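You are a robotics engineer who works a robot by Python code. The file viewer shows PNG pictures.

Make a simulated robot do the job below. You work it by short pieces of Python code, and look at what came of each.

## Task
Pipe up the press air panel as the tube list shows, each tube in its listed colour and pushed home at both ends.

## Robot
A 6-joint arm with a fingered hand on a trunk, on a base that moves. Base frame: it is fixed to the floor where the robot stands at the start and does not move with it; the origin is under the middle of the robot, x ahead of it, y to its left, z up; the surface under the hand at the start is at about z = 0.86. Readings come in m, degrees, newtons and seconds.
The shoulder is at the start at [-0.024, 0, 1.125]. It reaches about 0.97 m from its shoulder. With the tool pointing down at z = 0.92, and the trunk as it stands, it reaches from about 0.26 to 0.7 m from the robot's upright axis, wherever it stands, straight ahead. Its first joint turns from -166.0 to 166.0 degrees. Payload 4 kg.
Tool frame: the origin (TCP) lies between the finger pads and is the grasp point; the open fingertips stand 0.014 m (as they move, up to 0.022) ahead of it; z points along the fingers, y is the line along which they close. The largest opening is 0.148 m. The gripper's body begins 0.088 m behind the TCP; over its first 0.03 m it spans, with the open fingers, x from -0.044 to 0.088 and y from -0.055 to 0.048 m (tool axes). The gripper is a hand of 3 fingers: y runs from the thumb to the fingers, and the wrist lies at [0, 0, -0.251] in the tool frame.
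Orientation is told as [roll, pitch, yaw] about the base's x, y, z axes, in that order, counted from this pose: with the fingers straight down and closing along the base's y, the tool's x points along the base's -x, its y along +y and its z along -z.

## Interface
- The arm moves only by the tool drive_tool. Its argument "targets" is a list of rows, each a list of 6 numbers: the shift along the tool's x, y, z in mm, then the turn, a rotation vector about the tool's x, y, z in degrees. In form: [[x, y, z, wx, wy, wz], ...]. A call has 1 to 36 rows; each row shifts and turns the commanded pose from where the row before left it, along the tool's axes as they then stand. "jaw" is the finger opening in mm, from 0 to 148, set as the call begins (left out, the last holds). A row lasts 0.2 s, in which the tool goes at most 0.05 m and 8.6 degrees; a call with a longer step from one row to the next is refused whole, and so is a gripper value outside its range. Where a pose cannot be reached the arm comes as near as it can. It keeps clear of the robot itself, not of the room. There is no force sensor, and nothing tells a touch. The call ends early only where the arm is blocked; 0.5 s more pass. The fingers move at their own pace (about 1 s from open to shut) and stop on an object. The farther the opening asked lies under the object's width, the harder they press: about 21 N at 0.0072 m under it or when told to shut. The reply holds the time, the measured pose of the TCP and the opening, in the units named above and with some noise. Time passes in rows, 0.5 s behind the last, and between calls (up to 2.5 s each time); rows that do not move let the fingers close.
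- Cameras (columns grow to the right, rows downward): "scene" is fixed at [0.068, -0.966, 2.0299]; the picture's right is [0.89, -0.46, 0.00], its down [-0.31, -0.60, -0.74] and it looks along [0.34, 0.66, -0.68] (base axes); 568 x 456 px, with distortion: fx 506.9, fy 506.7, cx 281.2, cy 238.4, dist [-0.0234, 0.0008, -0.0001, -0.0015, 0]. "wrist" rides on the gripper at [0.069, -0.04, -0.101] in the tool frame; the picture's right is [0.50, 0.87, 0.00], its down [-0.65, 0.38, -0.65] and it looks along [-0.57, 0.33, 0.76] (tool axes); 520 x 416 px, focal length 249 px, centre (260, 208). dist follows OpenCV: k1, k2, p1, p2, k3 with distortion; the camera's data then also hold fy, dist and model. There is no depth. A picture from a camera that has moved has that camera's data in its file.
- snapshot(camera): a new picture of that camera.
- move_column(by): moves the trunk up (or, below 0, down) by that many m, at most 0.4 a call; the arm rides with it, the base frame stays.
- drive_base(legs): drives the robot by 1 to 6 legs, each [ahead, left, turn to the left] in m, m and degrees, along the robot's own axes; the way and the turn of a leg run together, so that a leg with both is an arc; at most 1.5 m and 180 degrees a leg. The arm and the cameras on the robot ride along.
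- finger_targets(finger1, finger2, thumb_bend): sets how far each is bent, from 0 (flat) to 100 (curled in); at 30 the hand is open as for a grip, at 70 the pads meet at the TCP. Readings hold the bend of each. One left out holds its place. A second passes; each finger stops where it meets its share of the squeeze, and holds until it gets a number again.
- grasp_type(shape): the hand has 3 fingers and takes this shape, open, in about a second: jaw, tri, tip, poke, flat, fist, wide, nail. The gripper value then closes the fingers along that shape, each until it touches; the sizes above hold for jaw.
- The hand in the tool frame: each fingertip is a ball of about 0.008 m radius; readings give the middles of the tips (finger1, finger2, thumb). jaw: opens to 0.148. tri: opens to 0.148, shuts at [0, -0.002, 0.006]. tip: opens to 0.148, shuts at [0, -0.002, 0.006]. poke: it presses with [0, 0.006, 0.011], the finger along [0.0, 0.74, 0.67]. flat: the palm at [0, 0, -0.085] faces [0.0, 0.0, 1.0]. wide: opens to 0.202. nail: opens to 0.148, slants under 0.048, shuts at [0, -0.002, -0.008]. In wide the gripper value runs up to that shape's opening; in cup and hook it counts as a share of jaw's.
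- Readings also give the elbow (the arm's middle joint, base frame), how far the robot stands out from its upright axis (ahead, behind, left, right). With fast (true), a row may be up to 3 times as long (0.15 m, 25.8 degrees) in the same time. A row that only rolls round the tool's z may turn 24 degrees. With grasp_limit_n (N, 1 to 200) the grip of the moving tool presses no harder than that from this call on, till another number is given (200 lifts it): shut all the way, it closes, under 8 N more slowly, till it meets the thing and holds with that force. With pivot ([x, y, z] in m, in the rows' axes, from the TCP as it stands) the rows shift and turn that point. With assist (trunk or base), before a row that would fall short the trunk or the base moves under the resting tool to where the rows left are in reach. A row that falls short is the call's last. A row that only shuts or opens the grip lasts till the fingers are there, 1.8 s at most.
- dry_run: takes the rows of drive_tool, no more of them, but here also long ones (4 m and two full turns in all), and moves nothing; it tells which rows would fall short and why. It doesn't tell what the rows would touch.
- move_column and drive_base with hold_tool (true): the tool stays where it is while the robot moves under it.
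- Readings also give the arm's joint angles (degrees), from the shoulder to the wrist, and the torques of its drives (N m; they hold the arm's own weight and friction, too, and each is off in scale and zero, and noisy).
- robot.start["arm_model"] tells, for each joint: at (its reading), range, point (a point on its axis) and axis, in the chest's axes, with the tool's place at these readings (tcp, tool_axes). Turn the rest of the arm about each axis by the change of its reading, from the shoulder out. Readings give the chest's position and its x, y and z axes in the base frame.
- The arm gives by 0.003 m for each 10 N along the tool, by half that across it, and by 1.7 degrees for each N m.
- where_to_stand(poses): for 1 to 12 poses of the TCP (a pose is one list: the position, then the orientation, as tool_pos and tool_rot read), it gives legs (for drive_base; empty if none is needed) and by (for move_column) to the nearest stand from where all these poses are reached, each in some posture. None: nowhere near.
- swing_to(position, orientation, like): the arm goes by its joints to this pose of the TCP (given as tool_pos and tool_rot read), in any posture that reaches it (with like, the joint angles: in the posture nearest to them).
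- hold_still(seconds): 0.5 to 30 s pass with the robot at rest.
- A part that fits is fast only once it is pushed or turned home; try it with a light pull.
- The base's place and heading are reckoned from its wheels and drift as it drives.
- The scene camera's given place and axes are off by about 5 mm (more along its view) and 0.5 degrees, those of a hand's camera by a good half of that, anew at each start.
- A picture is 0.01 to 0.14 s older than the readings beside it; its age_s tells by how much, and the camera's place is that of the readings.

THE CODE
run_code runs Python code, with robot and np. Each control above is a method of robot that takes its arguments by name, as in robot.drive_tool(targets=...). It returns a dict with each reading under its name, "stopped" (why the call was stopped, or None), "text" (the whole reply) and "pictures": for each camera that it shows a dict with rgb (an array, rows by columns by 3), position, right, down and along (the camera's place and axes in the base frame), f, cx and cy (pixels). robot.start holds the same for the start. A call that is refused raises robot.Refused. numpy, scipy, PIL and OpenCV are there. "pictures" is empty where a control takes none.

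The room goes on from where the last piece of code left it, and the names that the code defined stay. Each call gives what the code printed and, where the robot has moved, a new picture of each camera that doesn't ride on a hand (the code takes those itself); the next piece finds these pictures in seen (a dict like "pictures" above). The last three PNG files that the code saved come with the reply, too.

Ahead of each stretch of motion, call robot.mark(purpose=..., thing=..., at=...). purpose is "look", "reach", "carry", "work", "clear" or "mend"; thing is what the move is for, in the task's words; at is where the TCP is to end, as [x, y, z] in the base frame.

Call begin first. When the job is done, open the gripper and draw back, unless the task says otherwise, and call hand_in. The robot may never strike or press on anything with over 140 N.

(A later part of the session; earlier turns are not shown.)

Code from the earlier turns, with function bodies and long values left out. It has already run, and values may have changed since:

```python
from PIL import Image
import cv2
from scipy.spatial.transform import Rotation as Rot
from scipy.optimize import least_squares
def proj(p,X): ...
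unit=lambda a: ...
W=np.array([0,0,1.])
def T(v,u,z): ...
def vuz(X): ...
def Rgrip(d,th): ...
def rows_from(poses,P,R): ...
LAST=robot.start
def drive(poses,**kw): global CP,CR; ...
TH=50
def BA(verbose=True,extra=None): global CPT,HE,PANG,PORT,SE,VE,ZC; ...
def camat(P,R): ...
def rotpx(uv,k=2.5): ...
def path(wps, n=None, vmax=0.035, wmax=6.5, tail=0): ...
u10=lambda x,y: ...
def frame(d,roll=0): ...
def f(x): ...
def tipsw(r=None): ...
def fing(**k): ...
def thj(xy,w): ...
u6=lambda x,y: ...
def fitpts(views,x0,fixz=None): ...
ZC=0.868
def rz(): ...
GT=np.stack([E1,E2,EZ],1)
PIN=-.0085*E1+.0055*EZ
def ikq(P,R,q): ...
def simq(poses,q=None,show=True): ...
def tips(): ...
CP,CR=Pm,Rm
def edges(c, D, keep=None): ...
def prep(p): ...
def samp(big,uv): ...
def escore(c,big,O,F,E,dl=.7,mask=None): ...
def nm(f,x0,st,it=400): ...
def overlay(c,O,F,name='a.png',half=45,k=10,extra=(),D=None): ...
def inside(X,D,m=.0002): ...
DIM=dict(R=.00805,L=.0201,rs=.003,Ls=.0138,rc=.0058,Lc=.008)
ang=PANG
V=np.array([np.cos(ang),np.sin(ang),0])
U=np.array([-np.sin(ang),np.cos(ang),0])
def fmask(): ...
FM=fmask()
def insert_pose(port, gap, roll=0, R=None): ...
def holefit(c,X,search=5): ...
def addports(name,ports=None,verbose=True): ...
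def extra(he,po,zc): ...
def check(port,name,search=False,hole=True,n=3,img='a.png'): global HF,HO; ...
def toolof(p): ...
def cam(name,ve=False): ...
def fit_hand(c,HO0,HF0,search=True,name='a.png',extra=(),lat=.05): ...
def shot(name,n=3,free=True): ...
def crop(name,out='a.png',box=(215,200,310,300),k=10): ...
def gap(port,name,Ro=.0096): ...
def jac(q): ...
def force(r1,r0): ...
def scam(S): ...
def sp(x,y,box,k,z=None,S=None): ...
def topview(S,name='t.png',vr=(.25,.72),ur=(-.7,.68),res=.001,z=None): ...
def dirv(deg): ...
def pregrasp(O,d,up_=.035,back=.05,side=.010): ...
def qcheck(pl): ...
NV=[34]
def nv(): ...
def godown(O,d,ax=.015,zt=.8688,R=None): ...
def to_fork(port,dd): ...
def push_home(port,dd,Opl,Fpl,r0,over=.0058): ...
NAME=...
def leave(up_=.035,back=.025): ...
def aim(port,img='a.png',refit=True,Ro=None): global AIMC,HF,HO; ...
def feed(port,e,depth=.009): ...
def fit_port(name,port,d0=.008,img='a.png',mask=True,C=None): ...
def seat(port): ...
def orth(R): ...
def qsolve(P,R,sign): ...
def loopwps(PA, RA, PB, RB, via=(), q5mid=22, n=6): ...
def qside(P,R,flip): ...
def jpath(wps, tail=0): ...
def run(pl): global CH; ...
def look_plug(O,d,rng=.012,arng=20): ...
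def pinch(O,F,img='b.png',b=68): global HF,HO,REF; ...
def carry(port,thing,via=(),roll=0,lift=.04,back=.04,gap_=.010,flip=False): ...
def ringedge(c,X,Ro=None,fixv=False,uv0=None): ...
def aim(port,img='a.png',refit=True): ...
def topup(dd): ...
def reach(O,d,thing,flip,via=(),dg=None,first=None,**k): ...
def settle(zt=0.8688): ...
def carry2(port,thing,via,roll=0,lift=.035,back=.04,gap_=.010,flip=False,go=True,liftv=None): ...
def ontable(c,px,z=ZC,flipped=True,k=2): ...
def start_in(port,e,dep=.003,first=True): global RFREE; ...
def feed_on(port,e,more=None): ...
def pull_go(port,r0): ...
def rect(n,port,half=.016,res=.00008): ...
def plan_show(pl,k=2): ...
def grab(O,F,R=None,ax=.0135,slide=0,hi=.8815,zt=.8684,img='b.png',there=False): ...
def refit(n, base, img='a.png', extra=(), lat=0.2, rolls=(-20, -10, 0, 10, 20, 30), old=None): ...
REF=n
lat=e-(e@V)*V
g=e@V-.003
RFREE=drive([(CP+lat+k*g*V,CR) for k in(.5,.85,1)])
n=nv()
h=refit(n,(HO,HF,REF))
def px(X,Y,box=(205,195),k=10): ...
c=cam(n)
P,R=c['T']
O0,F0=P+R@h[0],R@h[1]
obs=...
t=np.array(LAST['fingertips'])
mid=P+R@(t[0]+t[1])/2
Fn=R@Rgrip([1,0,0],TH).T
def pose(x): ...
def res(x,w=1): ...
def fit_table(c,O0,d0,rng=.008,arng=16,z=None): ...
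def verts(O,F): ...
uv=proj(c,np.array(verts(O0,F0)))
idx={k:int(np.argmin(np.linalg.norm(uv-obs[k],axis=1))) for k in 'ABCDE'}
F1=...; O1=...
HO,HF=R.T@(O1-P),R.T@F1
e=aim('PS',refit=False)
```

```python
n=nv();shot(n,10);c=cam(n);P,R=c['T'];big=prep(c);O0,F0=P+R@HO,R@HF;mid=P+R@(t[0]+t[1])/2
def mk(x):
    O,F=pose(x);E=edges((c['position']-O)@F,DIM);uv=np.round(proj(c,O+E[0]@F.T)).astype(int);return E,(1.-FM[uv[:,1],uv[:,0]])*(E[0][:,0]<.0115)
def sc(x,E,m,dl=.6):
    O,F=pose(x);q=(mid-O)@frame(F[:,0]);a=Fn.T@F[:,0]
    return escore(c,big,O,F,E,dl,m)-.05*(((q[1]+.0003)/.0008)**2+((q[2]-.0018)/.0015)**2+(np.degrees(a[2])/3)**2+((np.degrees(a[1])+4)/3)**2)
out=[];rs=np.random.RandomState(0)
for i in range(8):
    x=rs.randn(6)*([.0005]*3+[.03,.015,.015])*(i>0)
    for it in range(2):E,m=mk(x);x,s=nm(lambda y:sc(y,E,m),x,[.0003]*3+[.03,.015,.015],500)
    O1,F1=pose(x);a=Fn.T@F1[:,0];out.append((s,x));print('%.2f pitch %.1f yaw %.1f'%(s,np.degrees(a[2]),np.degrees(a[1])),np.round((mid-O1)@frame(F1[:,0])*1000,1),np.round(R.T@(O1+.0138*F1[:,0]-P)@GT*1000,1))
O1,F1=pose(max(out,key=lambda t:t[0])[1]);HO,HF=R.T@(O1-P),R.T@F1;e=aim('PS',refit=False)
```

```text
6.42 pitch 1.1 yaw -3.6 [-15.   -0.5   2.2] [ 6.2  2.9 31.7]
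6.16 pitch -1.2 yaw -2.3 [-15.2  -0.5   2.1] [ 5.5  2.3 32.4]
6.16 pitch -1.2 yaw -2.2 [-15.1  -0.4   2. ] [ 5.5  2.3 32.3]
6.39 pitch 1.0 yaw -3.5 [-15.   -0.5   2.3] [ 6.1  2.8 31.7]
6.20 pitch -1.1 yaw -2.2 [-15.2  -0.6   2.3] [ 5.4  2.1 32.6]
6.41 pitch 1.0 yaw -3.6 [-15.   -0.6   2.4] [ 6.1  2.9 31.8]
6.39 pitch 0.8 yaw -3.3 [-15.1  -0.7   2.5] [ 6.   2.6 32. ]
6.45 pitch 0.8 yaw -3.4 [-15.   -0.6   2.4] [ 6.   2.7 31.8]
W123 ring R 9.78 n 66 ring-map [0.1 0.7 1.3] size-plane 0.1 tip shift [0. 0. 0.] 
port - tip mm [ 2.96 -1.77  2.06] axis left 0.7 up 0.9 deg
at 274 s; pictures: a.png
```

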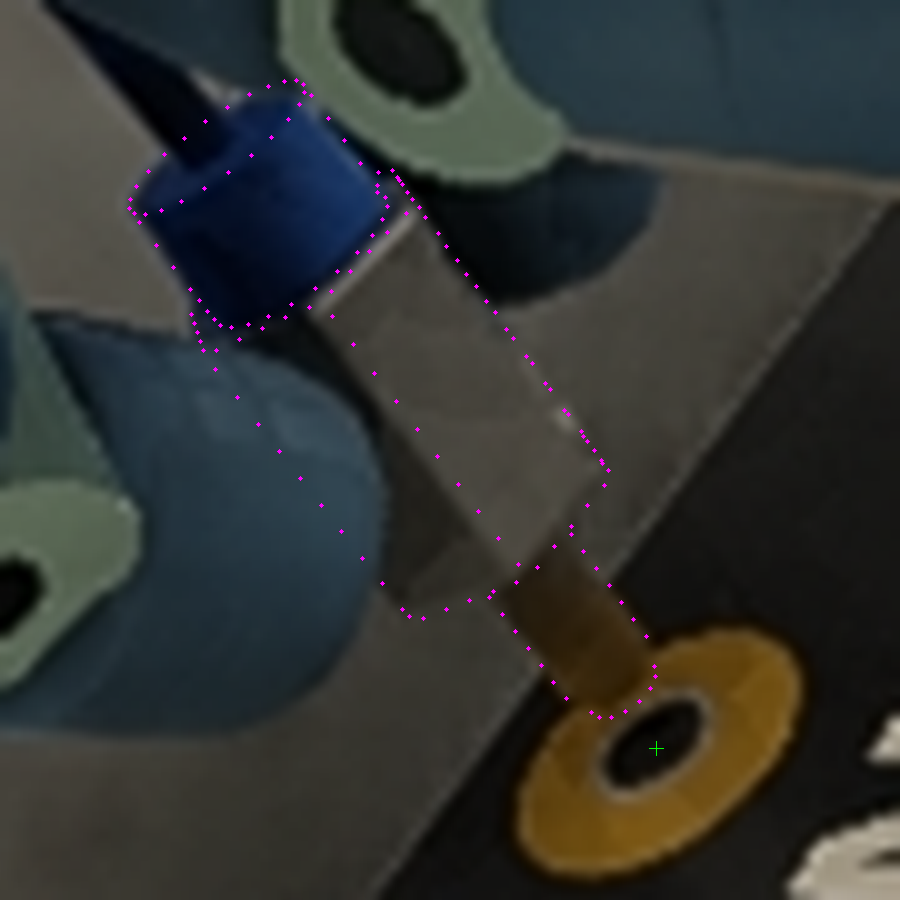

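```python
REF=n
def start_in(port,e,dep=.003,first=True):
    global RFREE
    if first:
        robot.mark(purpose='work',thing='push the tube home in '+NAME[port],at=[float(x) for x in CP+e+.009*V])
        lat=e-(e@V)*V;g=e@V-.0012
        RFREE=drive([(CP+lat+k*g*V,CR) for k in((.5,.85,1) if g>.004 else (.3,1))])
    e=aim(port,'c.png',refit=False);lat=(e-(e@V)*V)*.7;assert np.linalg.norm(lat)<.003
    g=e@V+dep
    r=drive([(CP+lat+k*V,CR) for k in(g*.4,g)]);print('force',np.round(force(r,RFREE),1));tips()
    e=aim(port,'b.png',refit=False)
    c=cam('W%d'%NV[0]);x,y=np.array([519,415])-proj(c,AIMC[None])[0];crop('W%d'%NV[0],'a.png',box=(int(x)-25,int(y)-30,int(x)+25,int(y)+20),k=14);return e
e=start_in('PS',e)
```

```text
t 274.5 stop None tcp [ 0.6093 -0.1371  0.957 ] err mm [-0.2  0.8  0.5] deg [ 0.22 -0.28 -0.  ] q [   7.5   30.4  111.8  -48.   -25.5 -149.7] tq [  0.41 -19.3   -5.15   0.36  -0.66   0.06] bend [64.0, 64.0, 96.0] op 0.0263
W124 ring R 9.69 n 65 ring-map [0.3 0.5 0.7] size-plane 0.9 tip shift [0. 0. 0.] 
port - tip mm [ 1.59 -0.86 -0.48] axis left 0.7 up 1.0 deg
t 275.2 stop None tcp [ 0.6103 -0.138   0.9584] err mm [-3.7  0.4  2.3] deg [-0.   0.   0.2] q [   7.4   30.8  110.9  -49.1  -24.9 -148.5] tq [ -0.21 -20.2   -7.75   0.49  -1.16   0.1 ] bend [63.0, 64.0, 96.0] op 0.026
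force [ 5.3 -0.3 -0.6]
tips [[-12.7, 13.6, 8.9], [-13.4, -12.6, 8.2], [-24.3, -0.1, -27.6]] world [[0.61, -0.1517, 0.943], [0.6071, -0.1256, 0.9429], [0.5737, -0.1406, 0.9575]]
W125 ring R 9.80 n 65 ring-map [-0.   0.   1.8] size-plane -0.1 tip shift [0. 0. 0.] 
port - tip mm [-1.71 -0.22  0.36] axis left 0.8 up 0.8 deg
at 275 s; pictures: scene, c.png, b.png, a.png
```

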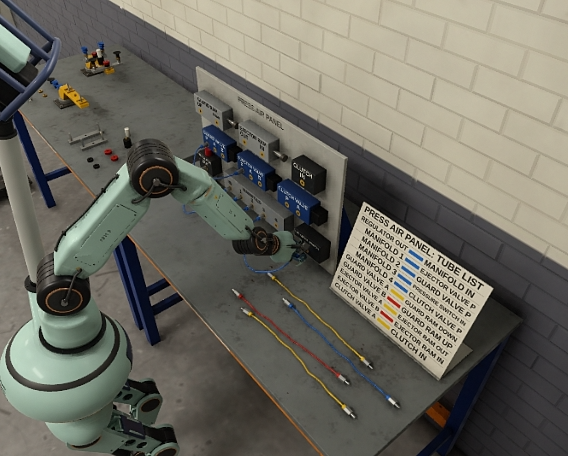

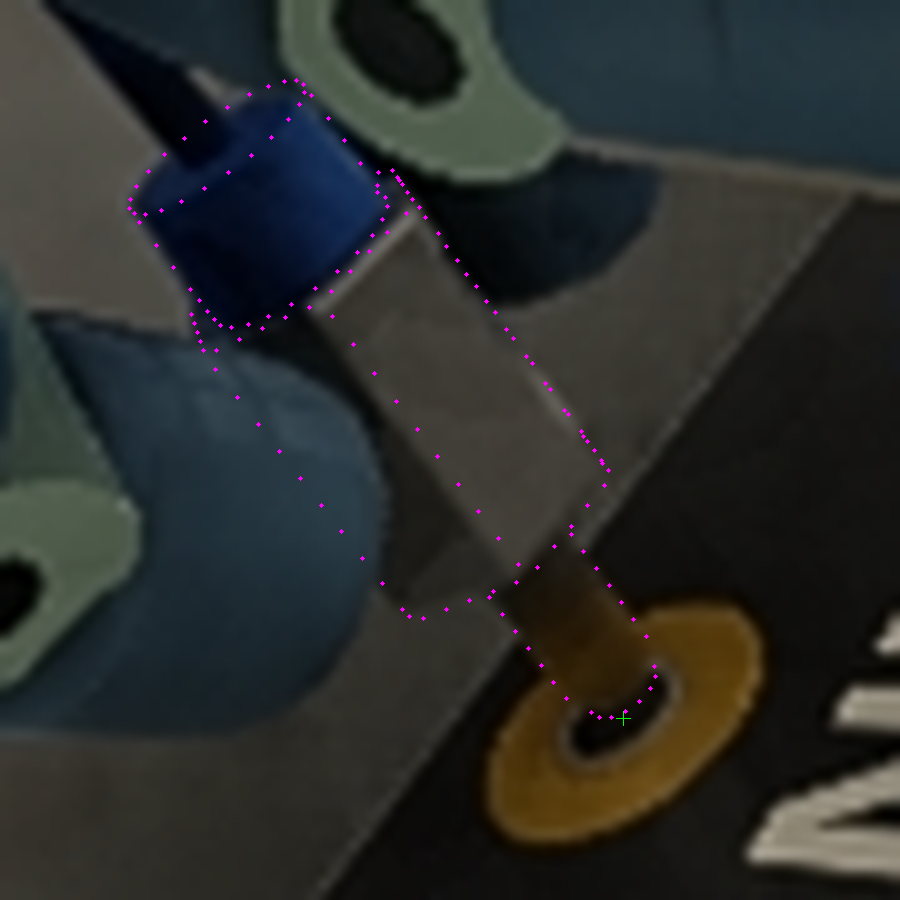

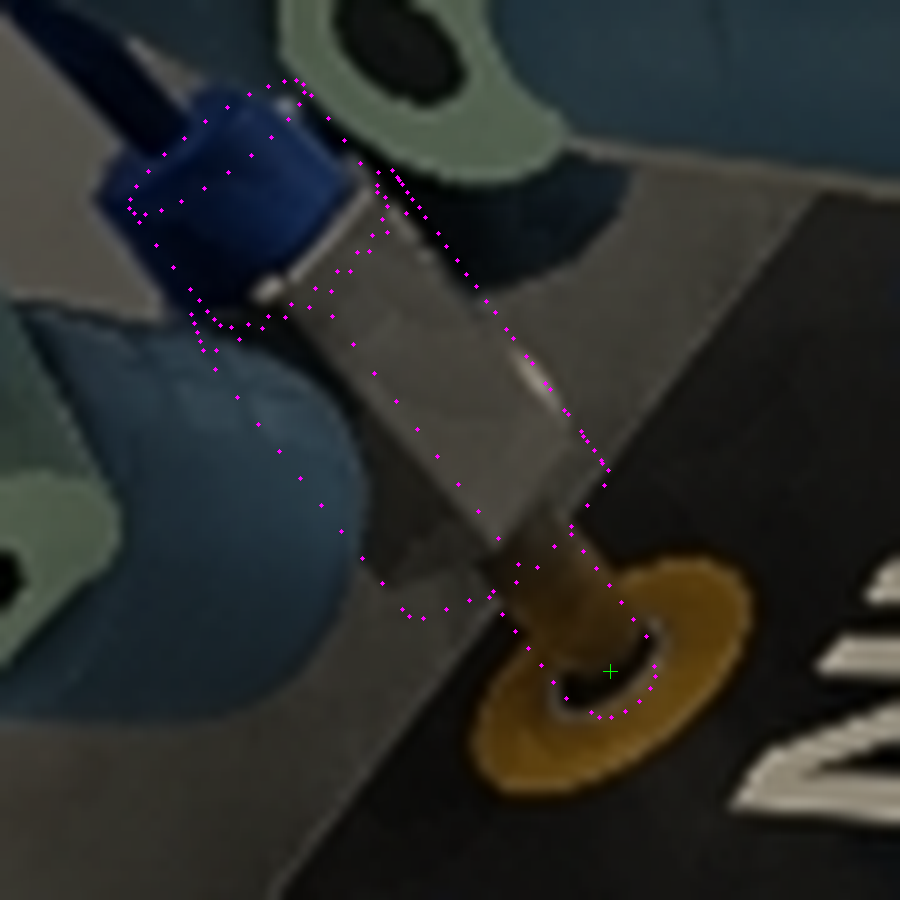

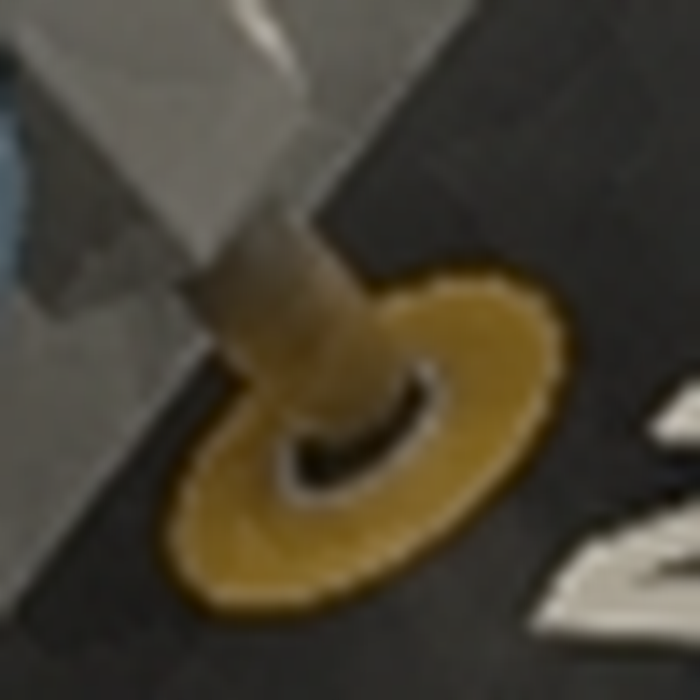

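```python
def rect(n,port,half=.012,res=.00004,rs=(.003,.0098)):
    c=cam(n);C=ringedge(c,PORT[port])[0];a=np.arange(-half,half,res);uu,ww=np.meshgrid(-a,-a)
    X=C+uu[...,None]*U+ww[...,None]*W;uv=proj(c,X.reshape(-1,3)).reshape(*uu.shape,2).astype(np.float32)
    im=cv2.remap(((c['rgb']/255)**.6*255).astype(np.float32),uv[...,0],uv[...,1],cv2.INTER_CUBIC).clip(0,255).astype(np.uint8).copy();m=len(a)//2
    for r in rs: cv2.circle(im,(m,m),int(r/res),(255,0,255),1)
    cv2.drawMarker(im,(m,m),(0,255,0),cv2.MARKER_CROSS,10,1)
    cv2.putText(im,n+' '+port,(5,18),0,.6,(255,255,255));print(n,np.round(vuz(unit(C-c['position'])),2));return im
n=nv();shot(n,10,free=False)
Image.fromarray(np.vstack([np.hstack([rect(n_,p) for n_,p in row]) for row in([(n,'PS'),('W124','PS')],[('W86','GP'),('W93','GP')])])).save('a.png')
```

```text
W126 [ 0.5   0.46 -0.73]
W124 [ 0.52  0.45 -0.73]
W86 [ 0.53  0.46 -0.72]
W93 [ 0.54  0.44 -0.72]
at 275 s; pictures: a.png
```

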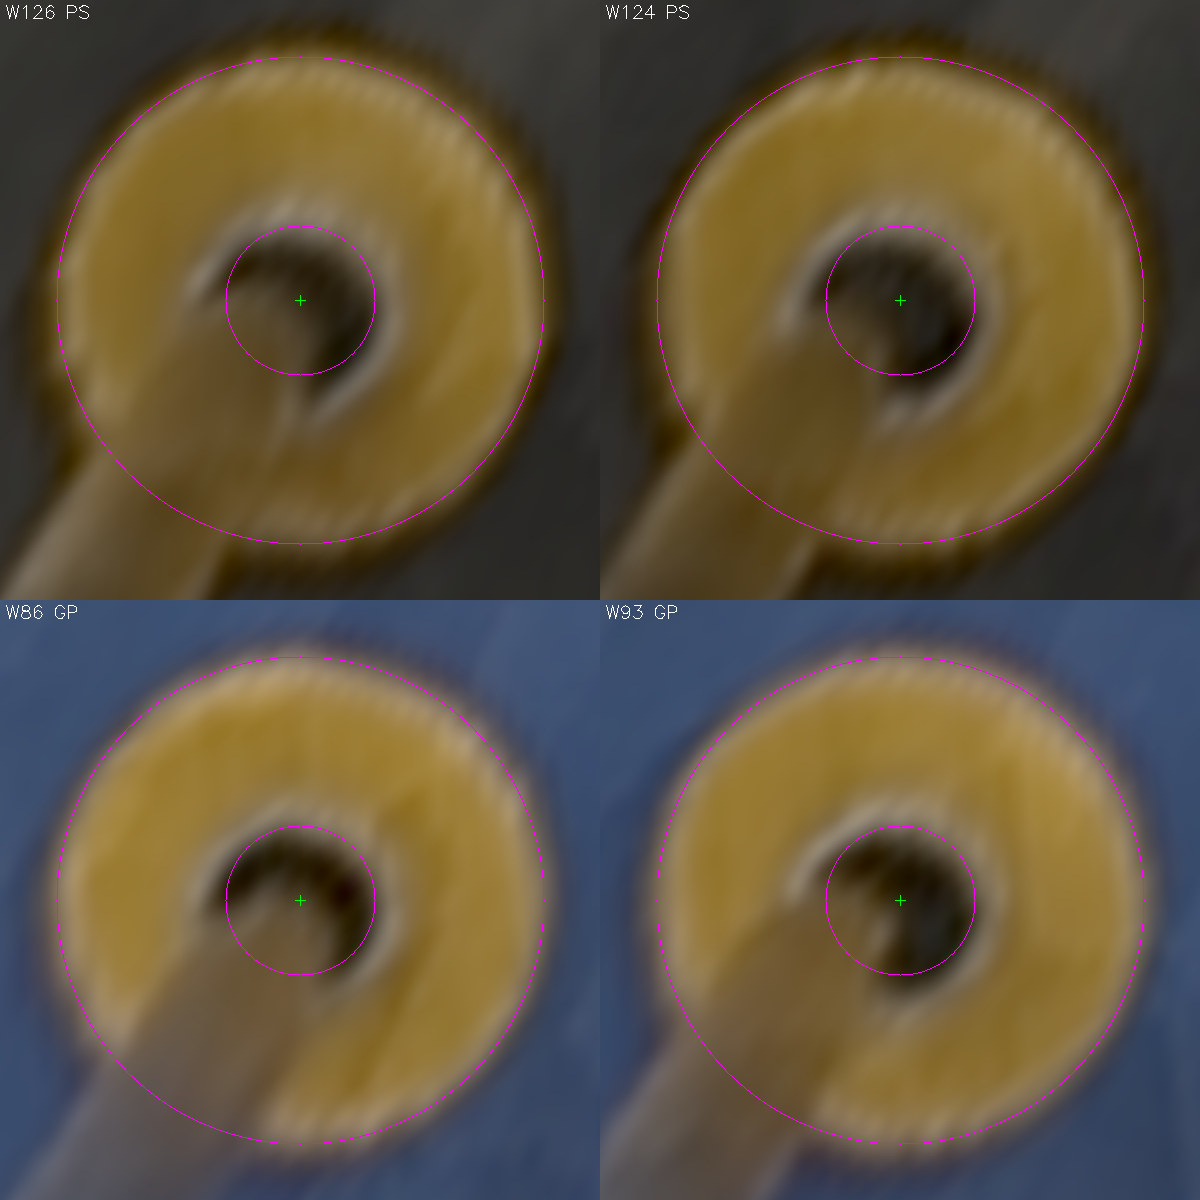

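```python
drive([(CP-.003*V,CR),(CP-.0042*V+.001*W-.0007*U,CR),(CP-.0042*V+.002*W-.0012*U,CR)]);tips()
print('force',np.round(force(LAST,RFREE),1))
n=nv();shot(n,8)
Image.fromarray(np.hstack([rect(n,'PS'),rect('W124','PS')])).save('b.png')
e=aim('PS',refit=False)
```

```text
t 276.0 stop None tcp [ 0.6104 -0.139   0.9597] err mm [0.6 0.7 1.6] deg [ 0.12 -0.29  0.1 ] q [   7.7   30.3  111.4  -49.   -25.2 -148.7] tq [  0.47 -19.45  -5.14   0.24  -0.64   0.12] bend [63.0, 64.0, 96.0] op 0.0261
tips [[-12.7, 13.6, 8.9], [-13.2, -13.2, 8.9], [-24.3, -0.1, -27.6]] world [[0.6101, -0.1526, 0.9442], [0.6079, -0.1259, 0.9439], [0.5738, -0.1415, 0.9586]]
force [-1.1  0.3  0.6]
W127 [ 0.5   0.46 -0.73]
W124 [ 0.52  0.45 -0.73]
W128 ring R 9.82 n 65 ring-map [-0.1  0.3  1.1] size-plane -0.3 tip shift [0. 0. 0.] 
port - tip mm [-0.09  0.89 -2.36] axis left 0.7 up 1.0 deg
at 276 s; pictures: scene, b.png, a.png
```

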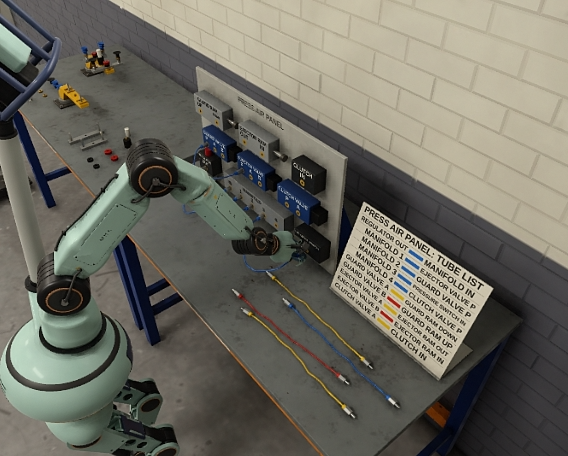

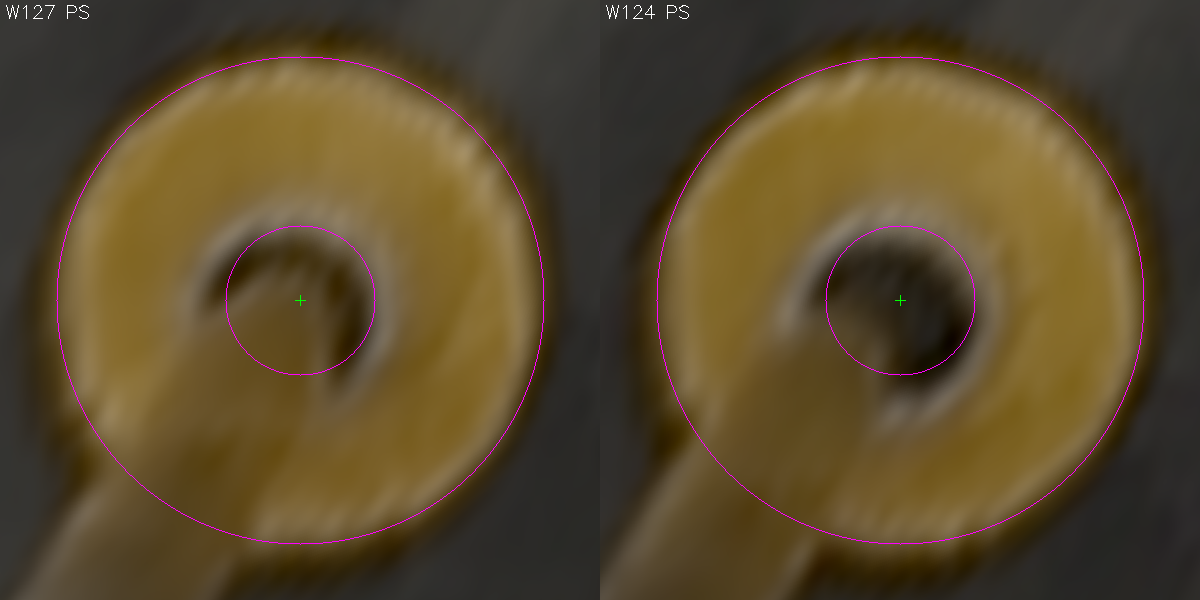

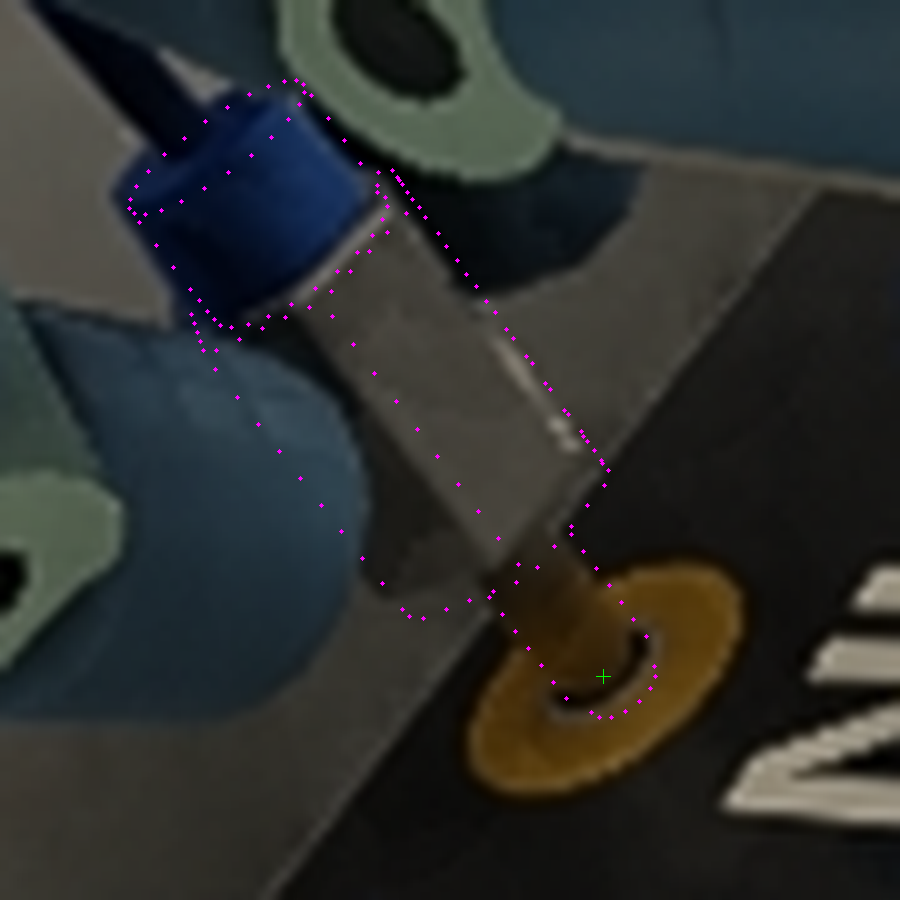

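```python
r0=LAST;la=-.0004*U+.0002*W
r=drive([(CP+la+k*V,CR) for k in(.0012,.003)]);print('force',np.round(force(r,r0),1));tips()
n=nv();shot(n,5,free=False)
Image.fromarray(np.hstack([rect(n,'PS'),rect('W127','PS')])).save('b.png')
fit_port(n,'PS')[0]
```

```text
t 276.7 stop None tcp [ 0.6121 -0.1393  0.9595] err mm [-0.7  0.7  1.2] deg [ 0.11 -0.19  0.1 ] q [   7.7   30.7  110.8  -49.7  -25.  -148. ] tq [  0.47 -20.19  -5.84   0.31  -0.56   0.12] bend [63.0, 64.0, 96.0] op 0.0261
force [ 0.9 -0.6 -0.2]
tips [[-13.2, 14.3, 9.8], [-13.2, -13.2, 8.9], [-24.3, -0.1, -27.6]] world [[0.6122, -0.1536, 0.9431], [0.6095, -0.1262, 0.9437], [0.5754, -0.1419, 0.9585]]
W129 [ 0.49  0.47 -0.74]
W127 [ 0.5   0.46 -0.73]
W129 shoulder off face 11.8 mm roll,pitch,yaw [-25.2  -2.2   2.4] score 6.86 pinch in plug [-16.1  -1.5   4.2] ring-map [-0.   2.6 -0.1]
at 277 s; pictures: scene, b.png, a.png
```

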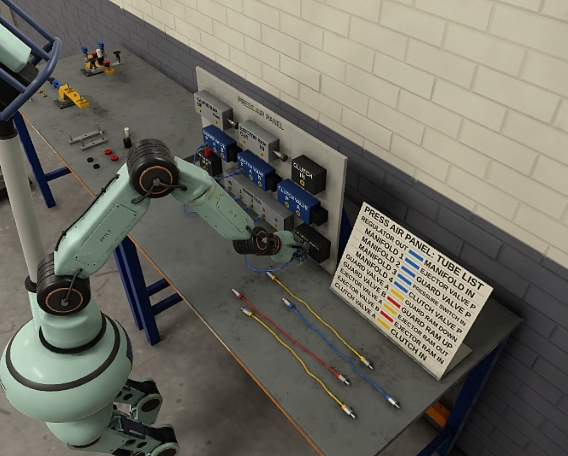

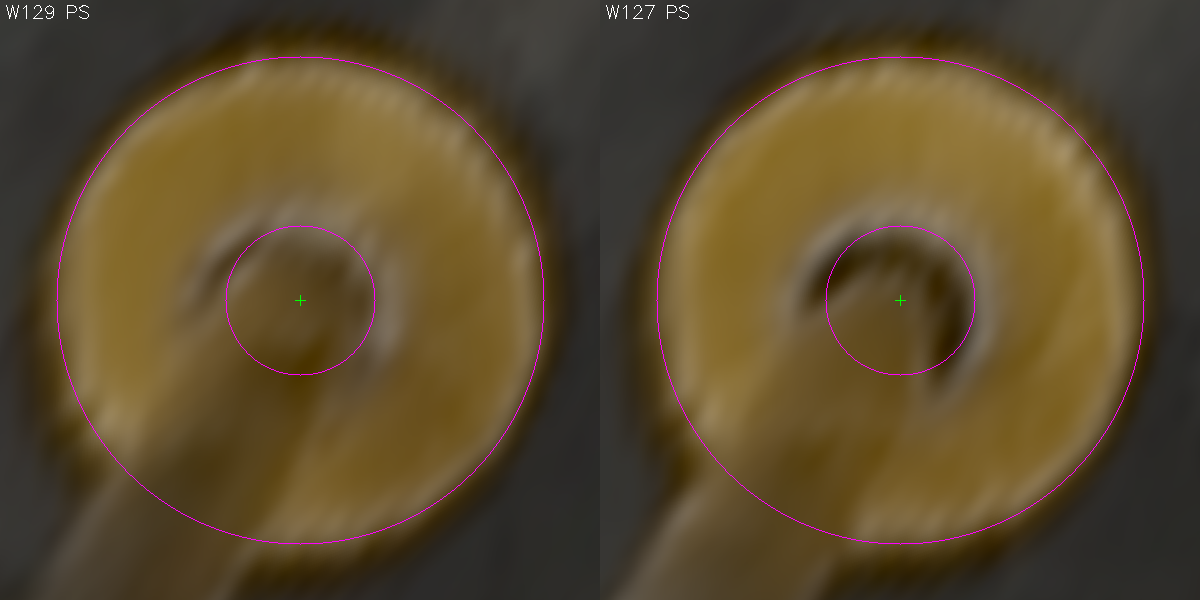

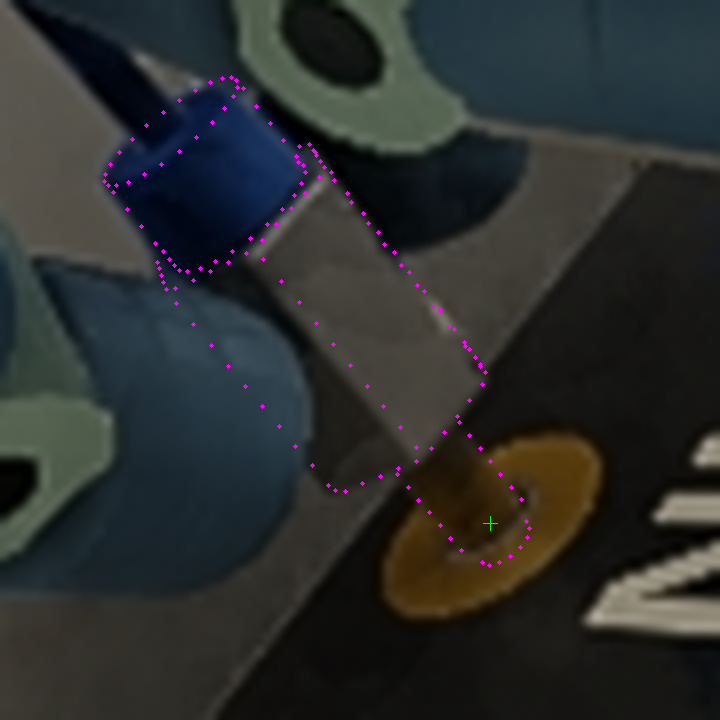

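```python
dd=feed_on('PS',np.zeros(3))
if .004<dd<.0082: S=seat('PS')
```

```text
W129 shoulder off face 11.8 mm roll,pitch,yaw [-25.2  -2.2   2.4] score 6.86 pinch in plug [-16.1  -1.5   4.2] ring-map [-0.   2.6 -0.1]
t 277.8 stop None tcp [ 0.6182 -0.1388  0.9606] err mm [-1.2  1.3  2.3] deg [-0.  0.  0.] q [   7.3   31.   109.6  -50.5  -24.3 -146.8] tq [ -0.36 -19.85  -7.22   0.42  -0.98   0.08] bend [63.0, 64.0, 94.0] op 0.0261
fed 6.6 force [ 4.7 -0.1 -1.1]
tips [[-12.8, 14.4, 9.4], [-12.8, -11.6, 8.9], [-24.3, -0.1, -27.6]] world [[0.6182, -0.1532, 0.9448], [0.616, -0.1273, 0.9451], [0.5816, -0.1413, 0.9597]]
W130 shoulder off face 6.8 mm roll,pitch,yaw [-25.1  -1.4   1.8] score 7.36 pinch in plug [-14.8  -1.4   3.7] ring-map [-0.   1.7  1.8]
t 279.0 stop None tcp [ 0.6194 -0.1392  0.9606] err mm [-0.1  0.8  2.3] deg [ 0.21 -0.18  0.1 ] q [   7.3   31.1  109.5  -50.3  -24.3 -147. ] tq [  0.18 -19.71  -5.32   0.29  -0.64   0.06] bend [62.0, 62.0, 95.0] op 0.0259
tips [[-11.8, 18.7, 6.0], [-12.0, -19.2, 6.6], [-24.3, -0.1, -27.6]] world [[0.6178, -0.1581, 0.9476], [0.6154, -0.1202, 0.9472], [0.5827, -0.1418, 0.9596]]
W131 shoulder off face 6.8 mm roll,pitch,yaw [-19.8  -4.    1.9] score 6.31 pinch in plug [-15.1  -0.3   7.5] ring-map [-0.   0.6  0.8]
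to fork [-26.3   0.5 -12.5]
t 280.1 stop None tcp [ 0.5929 -0.1388  0.9472] err mm [-0.2  0.7  1.3] deg [ 0.21 -0.18  0.1 ] q [   8.3   30.6  114.5  -45.1  -27.8 -153.7] tq [  0.01 -18.68  -5.33   0.2   -0.58   0.12] bend [62.0, 62.0, 96.0] op 0.0258
t 281.3 stop None tcp [ 0.5929 -0.1389  0.9473] err mm [-0.3  0.6  1.4] deg [ 0.21 -0.18  0.1 ] q [   8.3   30.6  114.5  -45.2  -27.7 -153.5] tq [  0.37 -19.93  -5.4    0.28  -0.84   0.05] bend [68.0, 69.0, 98.0] op 0.0258
tips [[-4.6, 8.3, 7.7], [-4.4, -7.2, 6.7], [-24.3, -0.1, -27.6]] world [[0.5964, -0.1469, 0.9388], [0.5947, -0.1315, 0.9397], [0.5562, -0.1414, 0.9463]]
W132 shoulder off face 7.8 mm roll,pitch,yaw [-22.1  -2.2   0.3] score 6.42 pinch in plug [-35.2  -0.6  -0.5] ring-map [-0.   0.8  0.5]
t 282.6 stop None tcp [ 0.6014 -0.1385  0.9475] err mm [-5.4  1.1  1.6] deg [0.09 0.11 0.  ] q [   7.8   31.3  112.5  -46.5  -26.3 -151.6] tq [ -1.37 -22.15 -11.11   0.9   -2.44   0.07] bend [69.0, 70.0, 95.0] op 0.0281
push 13.7 mm, force [12.1 -0.8  2. ]
tips [[-4.4, 8.9, 5.9], [-4.4, -6.9, 5.8], [-24.8, 0.5, -31.2]] world [[0.6037, -0.1472, 0.9403], [0.6026, -0.1315, 0.9404], [0.5617, -0.1418, 0.9486]]
W133 shoulder off face 0.3 mm roll,pitch,yaw [-22.9  -1.2   1.5] score 6.30 pinch in plug [-35.   -0.4  -0.4] ring-map [-0.   1.2  1.2]
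t 283.6 stop None tcp [ 0.5963 -0.1389  0.9485] err mm [1.5 0.6 2.6] deg [ 0.12 -0.29 -0.1 ] q [   8.1   30.6  114.   -45.4  -27.5 -153.1] tq [  0.38 -18.8   -3.6    0.07  -0.46   0.03] bend [69.0, 68.0, 95.0] op 0.0309
pull [-5.   0.7  2.4]
t 285.0 stop None tcp [ 0.595  -0.1388  0.948 ] err mm [0.2 0.7 2.1] deg [ 0.11 -0.19  0.  ] q [   8.2   30.5  114.2  -45.5  -27.5 -153.1] tq [  0.09 -18.92  -4.97   0.23  -0.69   0.08] bend [62.0, 62.0, 95.0] op 0.0293
tips [[-11.2, 20.1, 6.4], [-11.0, -20.4, 6.0], [-25.3, 0.2, -30.4]] world [[0.5942, -0.159, 0.9353], [0.5912, -0.1186, 0.9357], [0.5556, -0.1418, 0.948]]
W134 shoulder off face 0.5 mm roll,pitch,yaw [-20.8   1.5  -0.8] score 6.34 pinch in plug [-45.6  -1.   -6.3] ring-map [-0.   0.3  0.2]
at 285 s; pictures: scene, b.png, a.png, t.png
```

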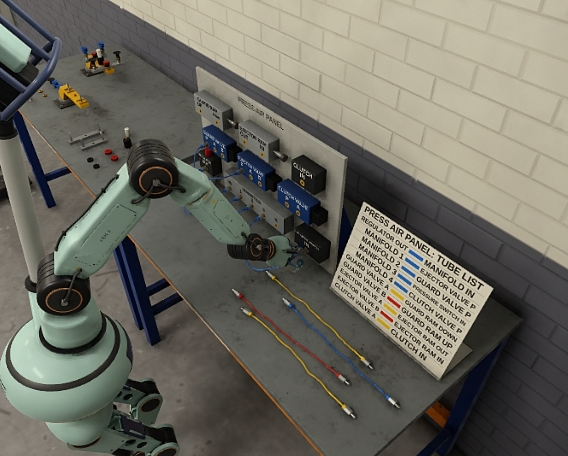

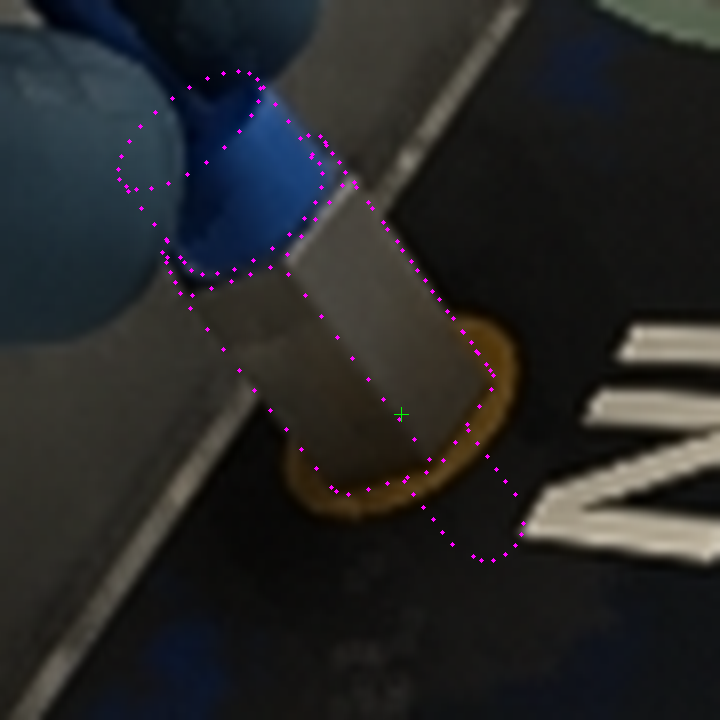

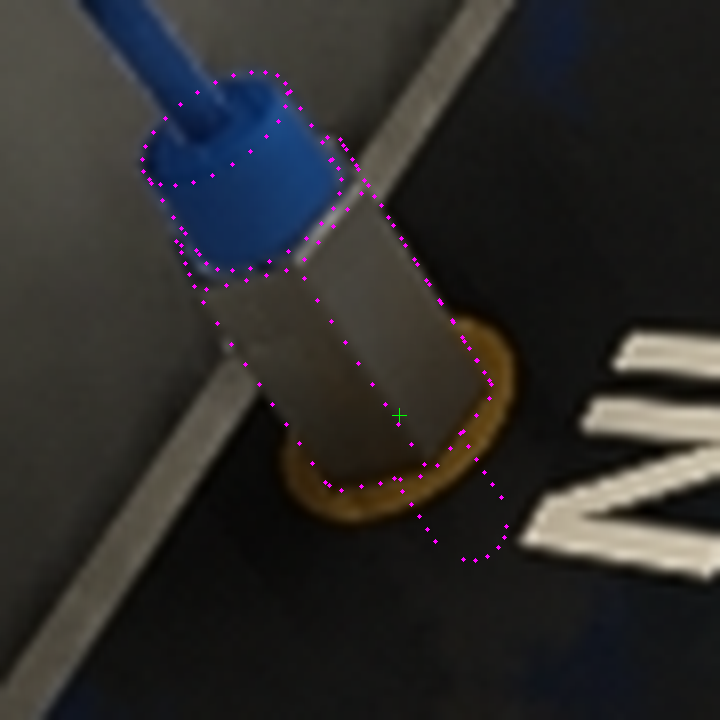

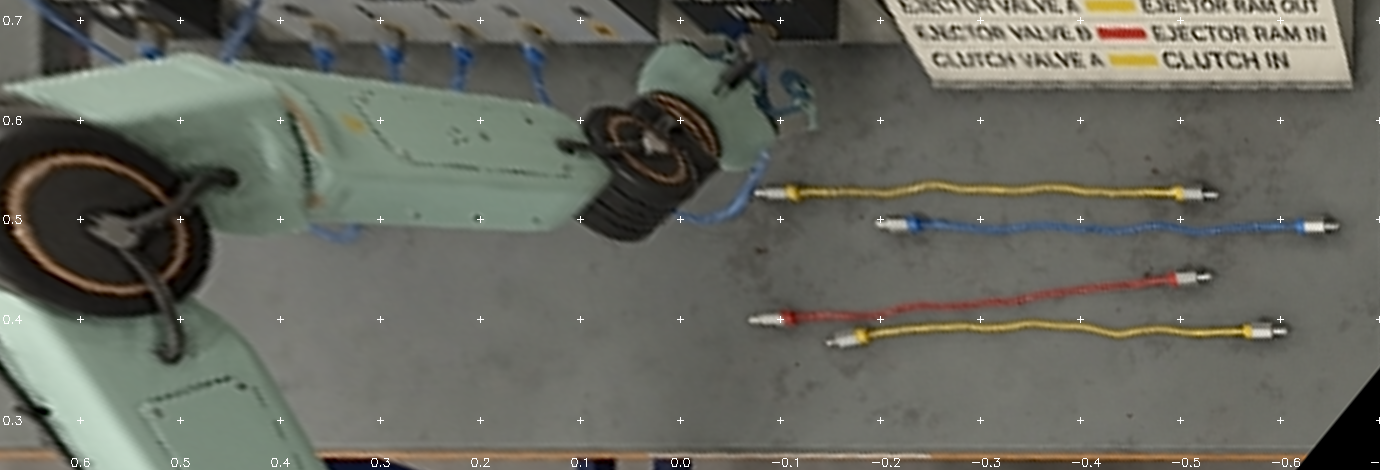

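```python
def rects(L,name='c.png'): Image.fromarray(np.hstack([rect(n_,p,.016,.00008,(.007,.00805,.0098)) for n_,p in L])).save(name)
rects([('W134','PS'),('W111','M3'),('W45','RO')])
O=T(.495,-.211,ZC);d=dirv(90)
Pn,Rn=pregrasp(O,d,up_=.033,back=.045,side=.008)
pl,QQ=jpath([(CP+.035*W-.03*V,CR,2,True),(T(.51,-.21,.99),None,1,None),(Pn+.03*W-.005*d,Rn,1,True),(Pn,Rn,2,True)])
plan_show(pl);print(robot.dry_run(targets=rows_from(pl[:36],CP,CR))['text'][:200]);print(np.round(qside(O-.0135*d-Rn@PIN,Rn,True)))
```

```text
W134 [ 0.6   0.45 -0.66]
W111 [ 0.64  0.6  -0.48]
W45 [ 0.64  0.41 -0.65]
rows 22 q min [   9.   24.   37. -141. -104. -152.] max [  34.   70.  120.  -47.  -27. -135.] end [  29.   70.   38. -141. -103. -137.] pitch [40. 39. 32. 26. 26. 32. 39. 40.]
[ 0.588 -0.14   0.954] wrist [ 0.396 -0.153  1.116] cam [ 0.541 -0.212  1.05 ] dir 4 pitch 0
[ 0.57  -0.141  0.974] wrist [ 0.377 -0.157  1.134] cam [ 0.523 -0.214  1.069] dir 5 pitch 0
[ 0.553 -0.155  0.983] wrist [ 0.355 -0.191  1.133] cam [ 0.509 -0.234  1.075] dir 10 pitch 3
[ 0.536 -0.177  0.986] wrist [ 0.336 -0.252  1.119] cam [ 0.499 -0.266  1.072] dir 20 pitch 8
[ 0.517 -0.201  0.989] wrist [ 0.331 -0.325  1.105] cam [ 0.496 -0.3    1.069] dir 32 pitch 12
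[ 0.509 -0.22   0.982] wrist [ 0.352 -0.384  1.09 ] cam [ 0.508 -0.322  1.061] dir 45 pitch 14
[ 0.507 -0.236  0.97 ] wrist [ 0.388 -0.427  1.081] cam [ 0.527 -0.333  1.051] dir 58 pitch 14
[ 0.506 -0.25   0.959] wrist [ 0.431 -0.456  1.083] cam [ 0.546 -0.336  1.046] dir 71 pitch 10
[ 0.504 -0.264  0.948] wrist [ 0.474 -0.467  1.093] cam [ 0.563 -0.332  1.041] dir 83 pitch 5
[ 0.503 -0.272  0.935] wrist [ 0.5   -0.465  1.095] cam [ 0.571 -0.325  1.031] dir 89 pitch 1
[ 0.503 -0.27   0.918] wrist [ 0.503 -0.462  1.079] cam [ 0.572 -0.322  1.013] dir 90 pitch 0
[ 0.503 -0.269  0.911] wrist [ 0.503 -0.461  1.072] cam [ 0.572 -0.32   1.006] dir 90 pitch 0
every row is in reach
fingertips at the last pose, as now bent (base frame): [[0.568, -0.155, 0.9], [0.529, -0.164, 0.9], [0.556, -0.196, 0.913]]
[  27.   64.    0.   55. -141.  -92. -142.]
at 285 s; pictures: scene, c.png
```

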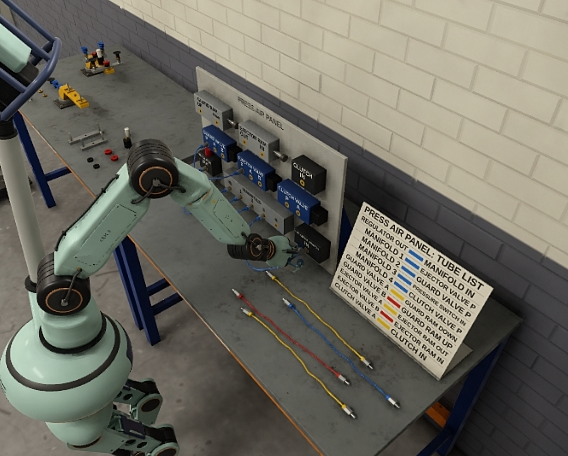

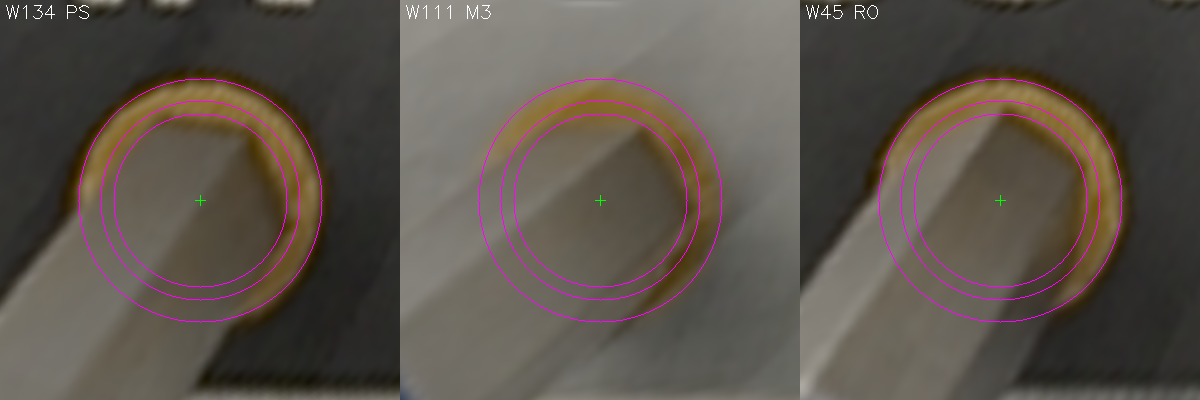

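```python
Pn,Rn=pregrasp(O,d,up_=.033,back=.04,side=.008)
pl,QQ=jpath([(CP+.035*W-.03*V,CR,2,True),(T(.51,-.21,.99),None,1,None),(Pn+.03*W-.003*d,Rn,1,True),(Pn,Rn,2,True)])
robot.mark(purpose='reach',thing='blue tube for MANIFOLD 4, first end',at=[float(x) for x in O-.014*d+.013*W])
run(pl);O,F=look_plug(O,d)
```

```text
rows 22 q min [   9.   24.   40. -141. -103. -152.] max [  34.   69.  120.  -47.  -27. -136.] end [  29.   69.   40. -141. -101. -137.] pitch [40. 39. 32. 27. 27. 33. 40. 40.]
t 289.9 stop None tcp [ 0.5047 -0.2628  0.9114] err mm [1.7 1.  0.7] deg [-0.1  -0.1   0.11] q [  29.    68.4   40.1 -140.9 -101.3 -137.3] tq [  1.2  -25.96  -6.67   0.69  -0.47   0.12] bend [62.0, 62.0, 96.0] op 0.0261
plug [ 0.4979 -0.2088  0.8677] dir 89.8 roll 5.6 score 7.16
at 290 s; pictures: scene, w.png, a.png
```

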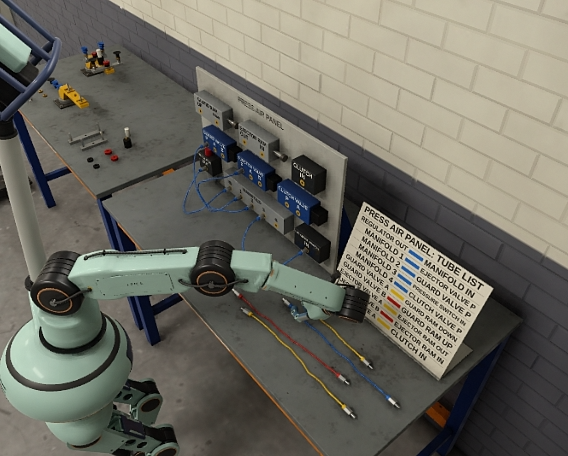

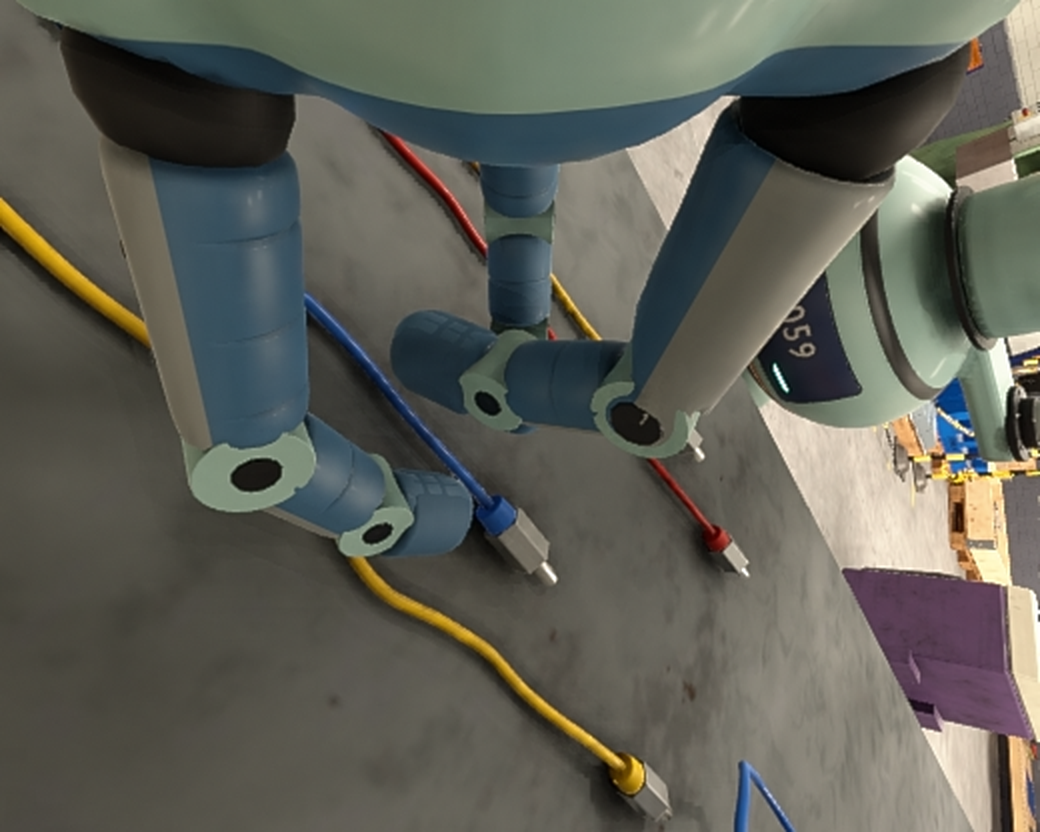

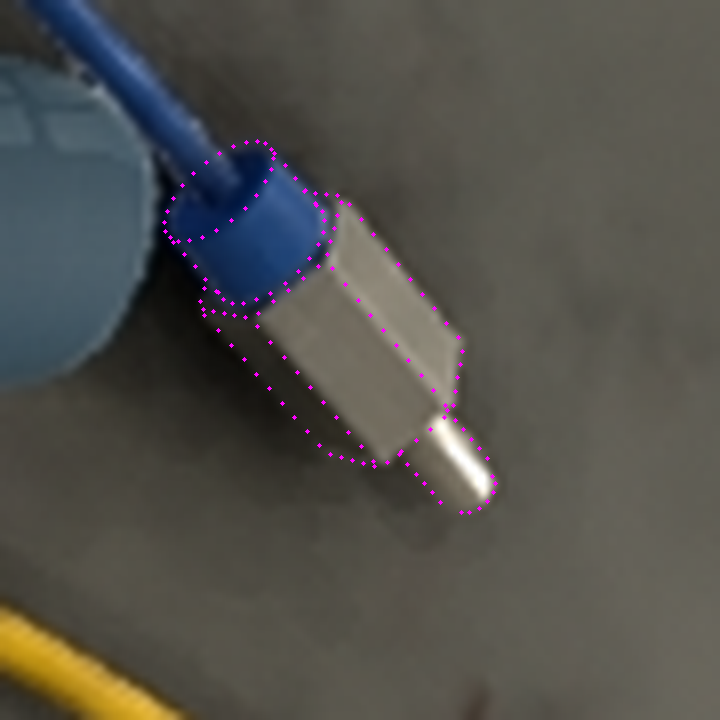

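```python
grab(O,F,zt=.869,ax=.013)
```

```text
wrist [ 0.4973 -0.4129  1.0428] cam [ 0.5667 -0.2725  0.9771] q [  26.   64.    0.   55. -140.  -92. -142.]
t 291.4 stop None tcp [ 0.4988 -0.2211  0.8841] err mm [ 0.9 -0.5  2.6] deg [-0.1  -0.1   0.19] q [  26.4   63.6   55.2 -140.4  -91.8 -141.9] tq [  1.29 -26.15  -5.86   0.63  -0.52   0.06] bend [62.0, 62.0, 96.0] op 0.026
open [[-14.5, -21.1, 3.8], [-14.8, 19.4, 4.1]]
t 292.4 stop None tcp [ 0.4988 -0.2212  0.8843] err mm [ 0.9 -0.6  2.8] deg [-0.1  -0.1   0.19] q [  26.4   63.6   55.2 -140.4  -91.8 -141.9] tq [  1.45 -25.75  -6.1    0.67  -0.55   0.06] bend [65.0, 65.0, 95.0] op 0.0248
tips [[-7.8, 15.0, 6.3], [-8.0, -14.9, 5.9], [-24.7, -0.1, -27.5]] world [[0.5138, -0.2214, 0.8743], [0.4839, -0.2219, 0.8744], [0.4987, -0.2582, 0.8831]]
tips z 0.8737 sink -4.7
t 293.2 stop None tcp [ 0.4998 -0.2202  0.8784] err mm [1.9 0.4 1.6] deg [-0.1  -0.1   0.19] q [  26.3   64.    55.2 -140.3  -91.4 -142.2] tq [  1.47 -24.94  -5.95   0.31  -0.38   0.11] bend [65.0, 65.0, 94.0] op 0.0257
settled [[-11.5, -16.9, 0.7], [-12.0, 13.0, 0.8]]
t 294.6 stop None tcp [ 0.4966 -0.2204  0.8785] err mm [-1.3  0.1  1.7] deg [-0.1  -0.1   0.29] q [  26.3   64.    55.1 -140.3  -91.5 -142.1] tq [  1.86 -24.34  -5.71   0.2    0.33   0.05] bend [65.0, 65.0, 94.0] op 0.0269
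tips [[-7.6, 14.4, 7.6], [-6.7, -13.0, 8.2], [-24.7, -0.1, -27.5]] world [[0.5111, -0.2195, 0.8678], [0.4837, -0.2185, 0.8681], [0.4966, -0.2574, 0.8773]]
tip distance 27.4
held: score 7.49 pitch up 0.2 yaw left -2.1 roll 7.3; pinch in plug frame [-13.4  -0.1   2.7] tip(tool) [ 8.3  1.2 30.4] spread [0.4, 0.5, 0.5, 0.3]
at 295 s; pictures: scene, b.png
```

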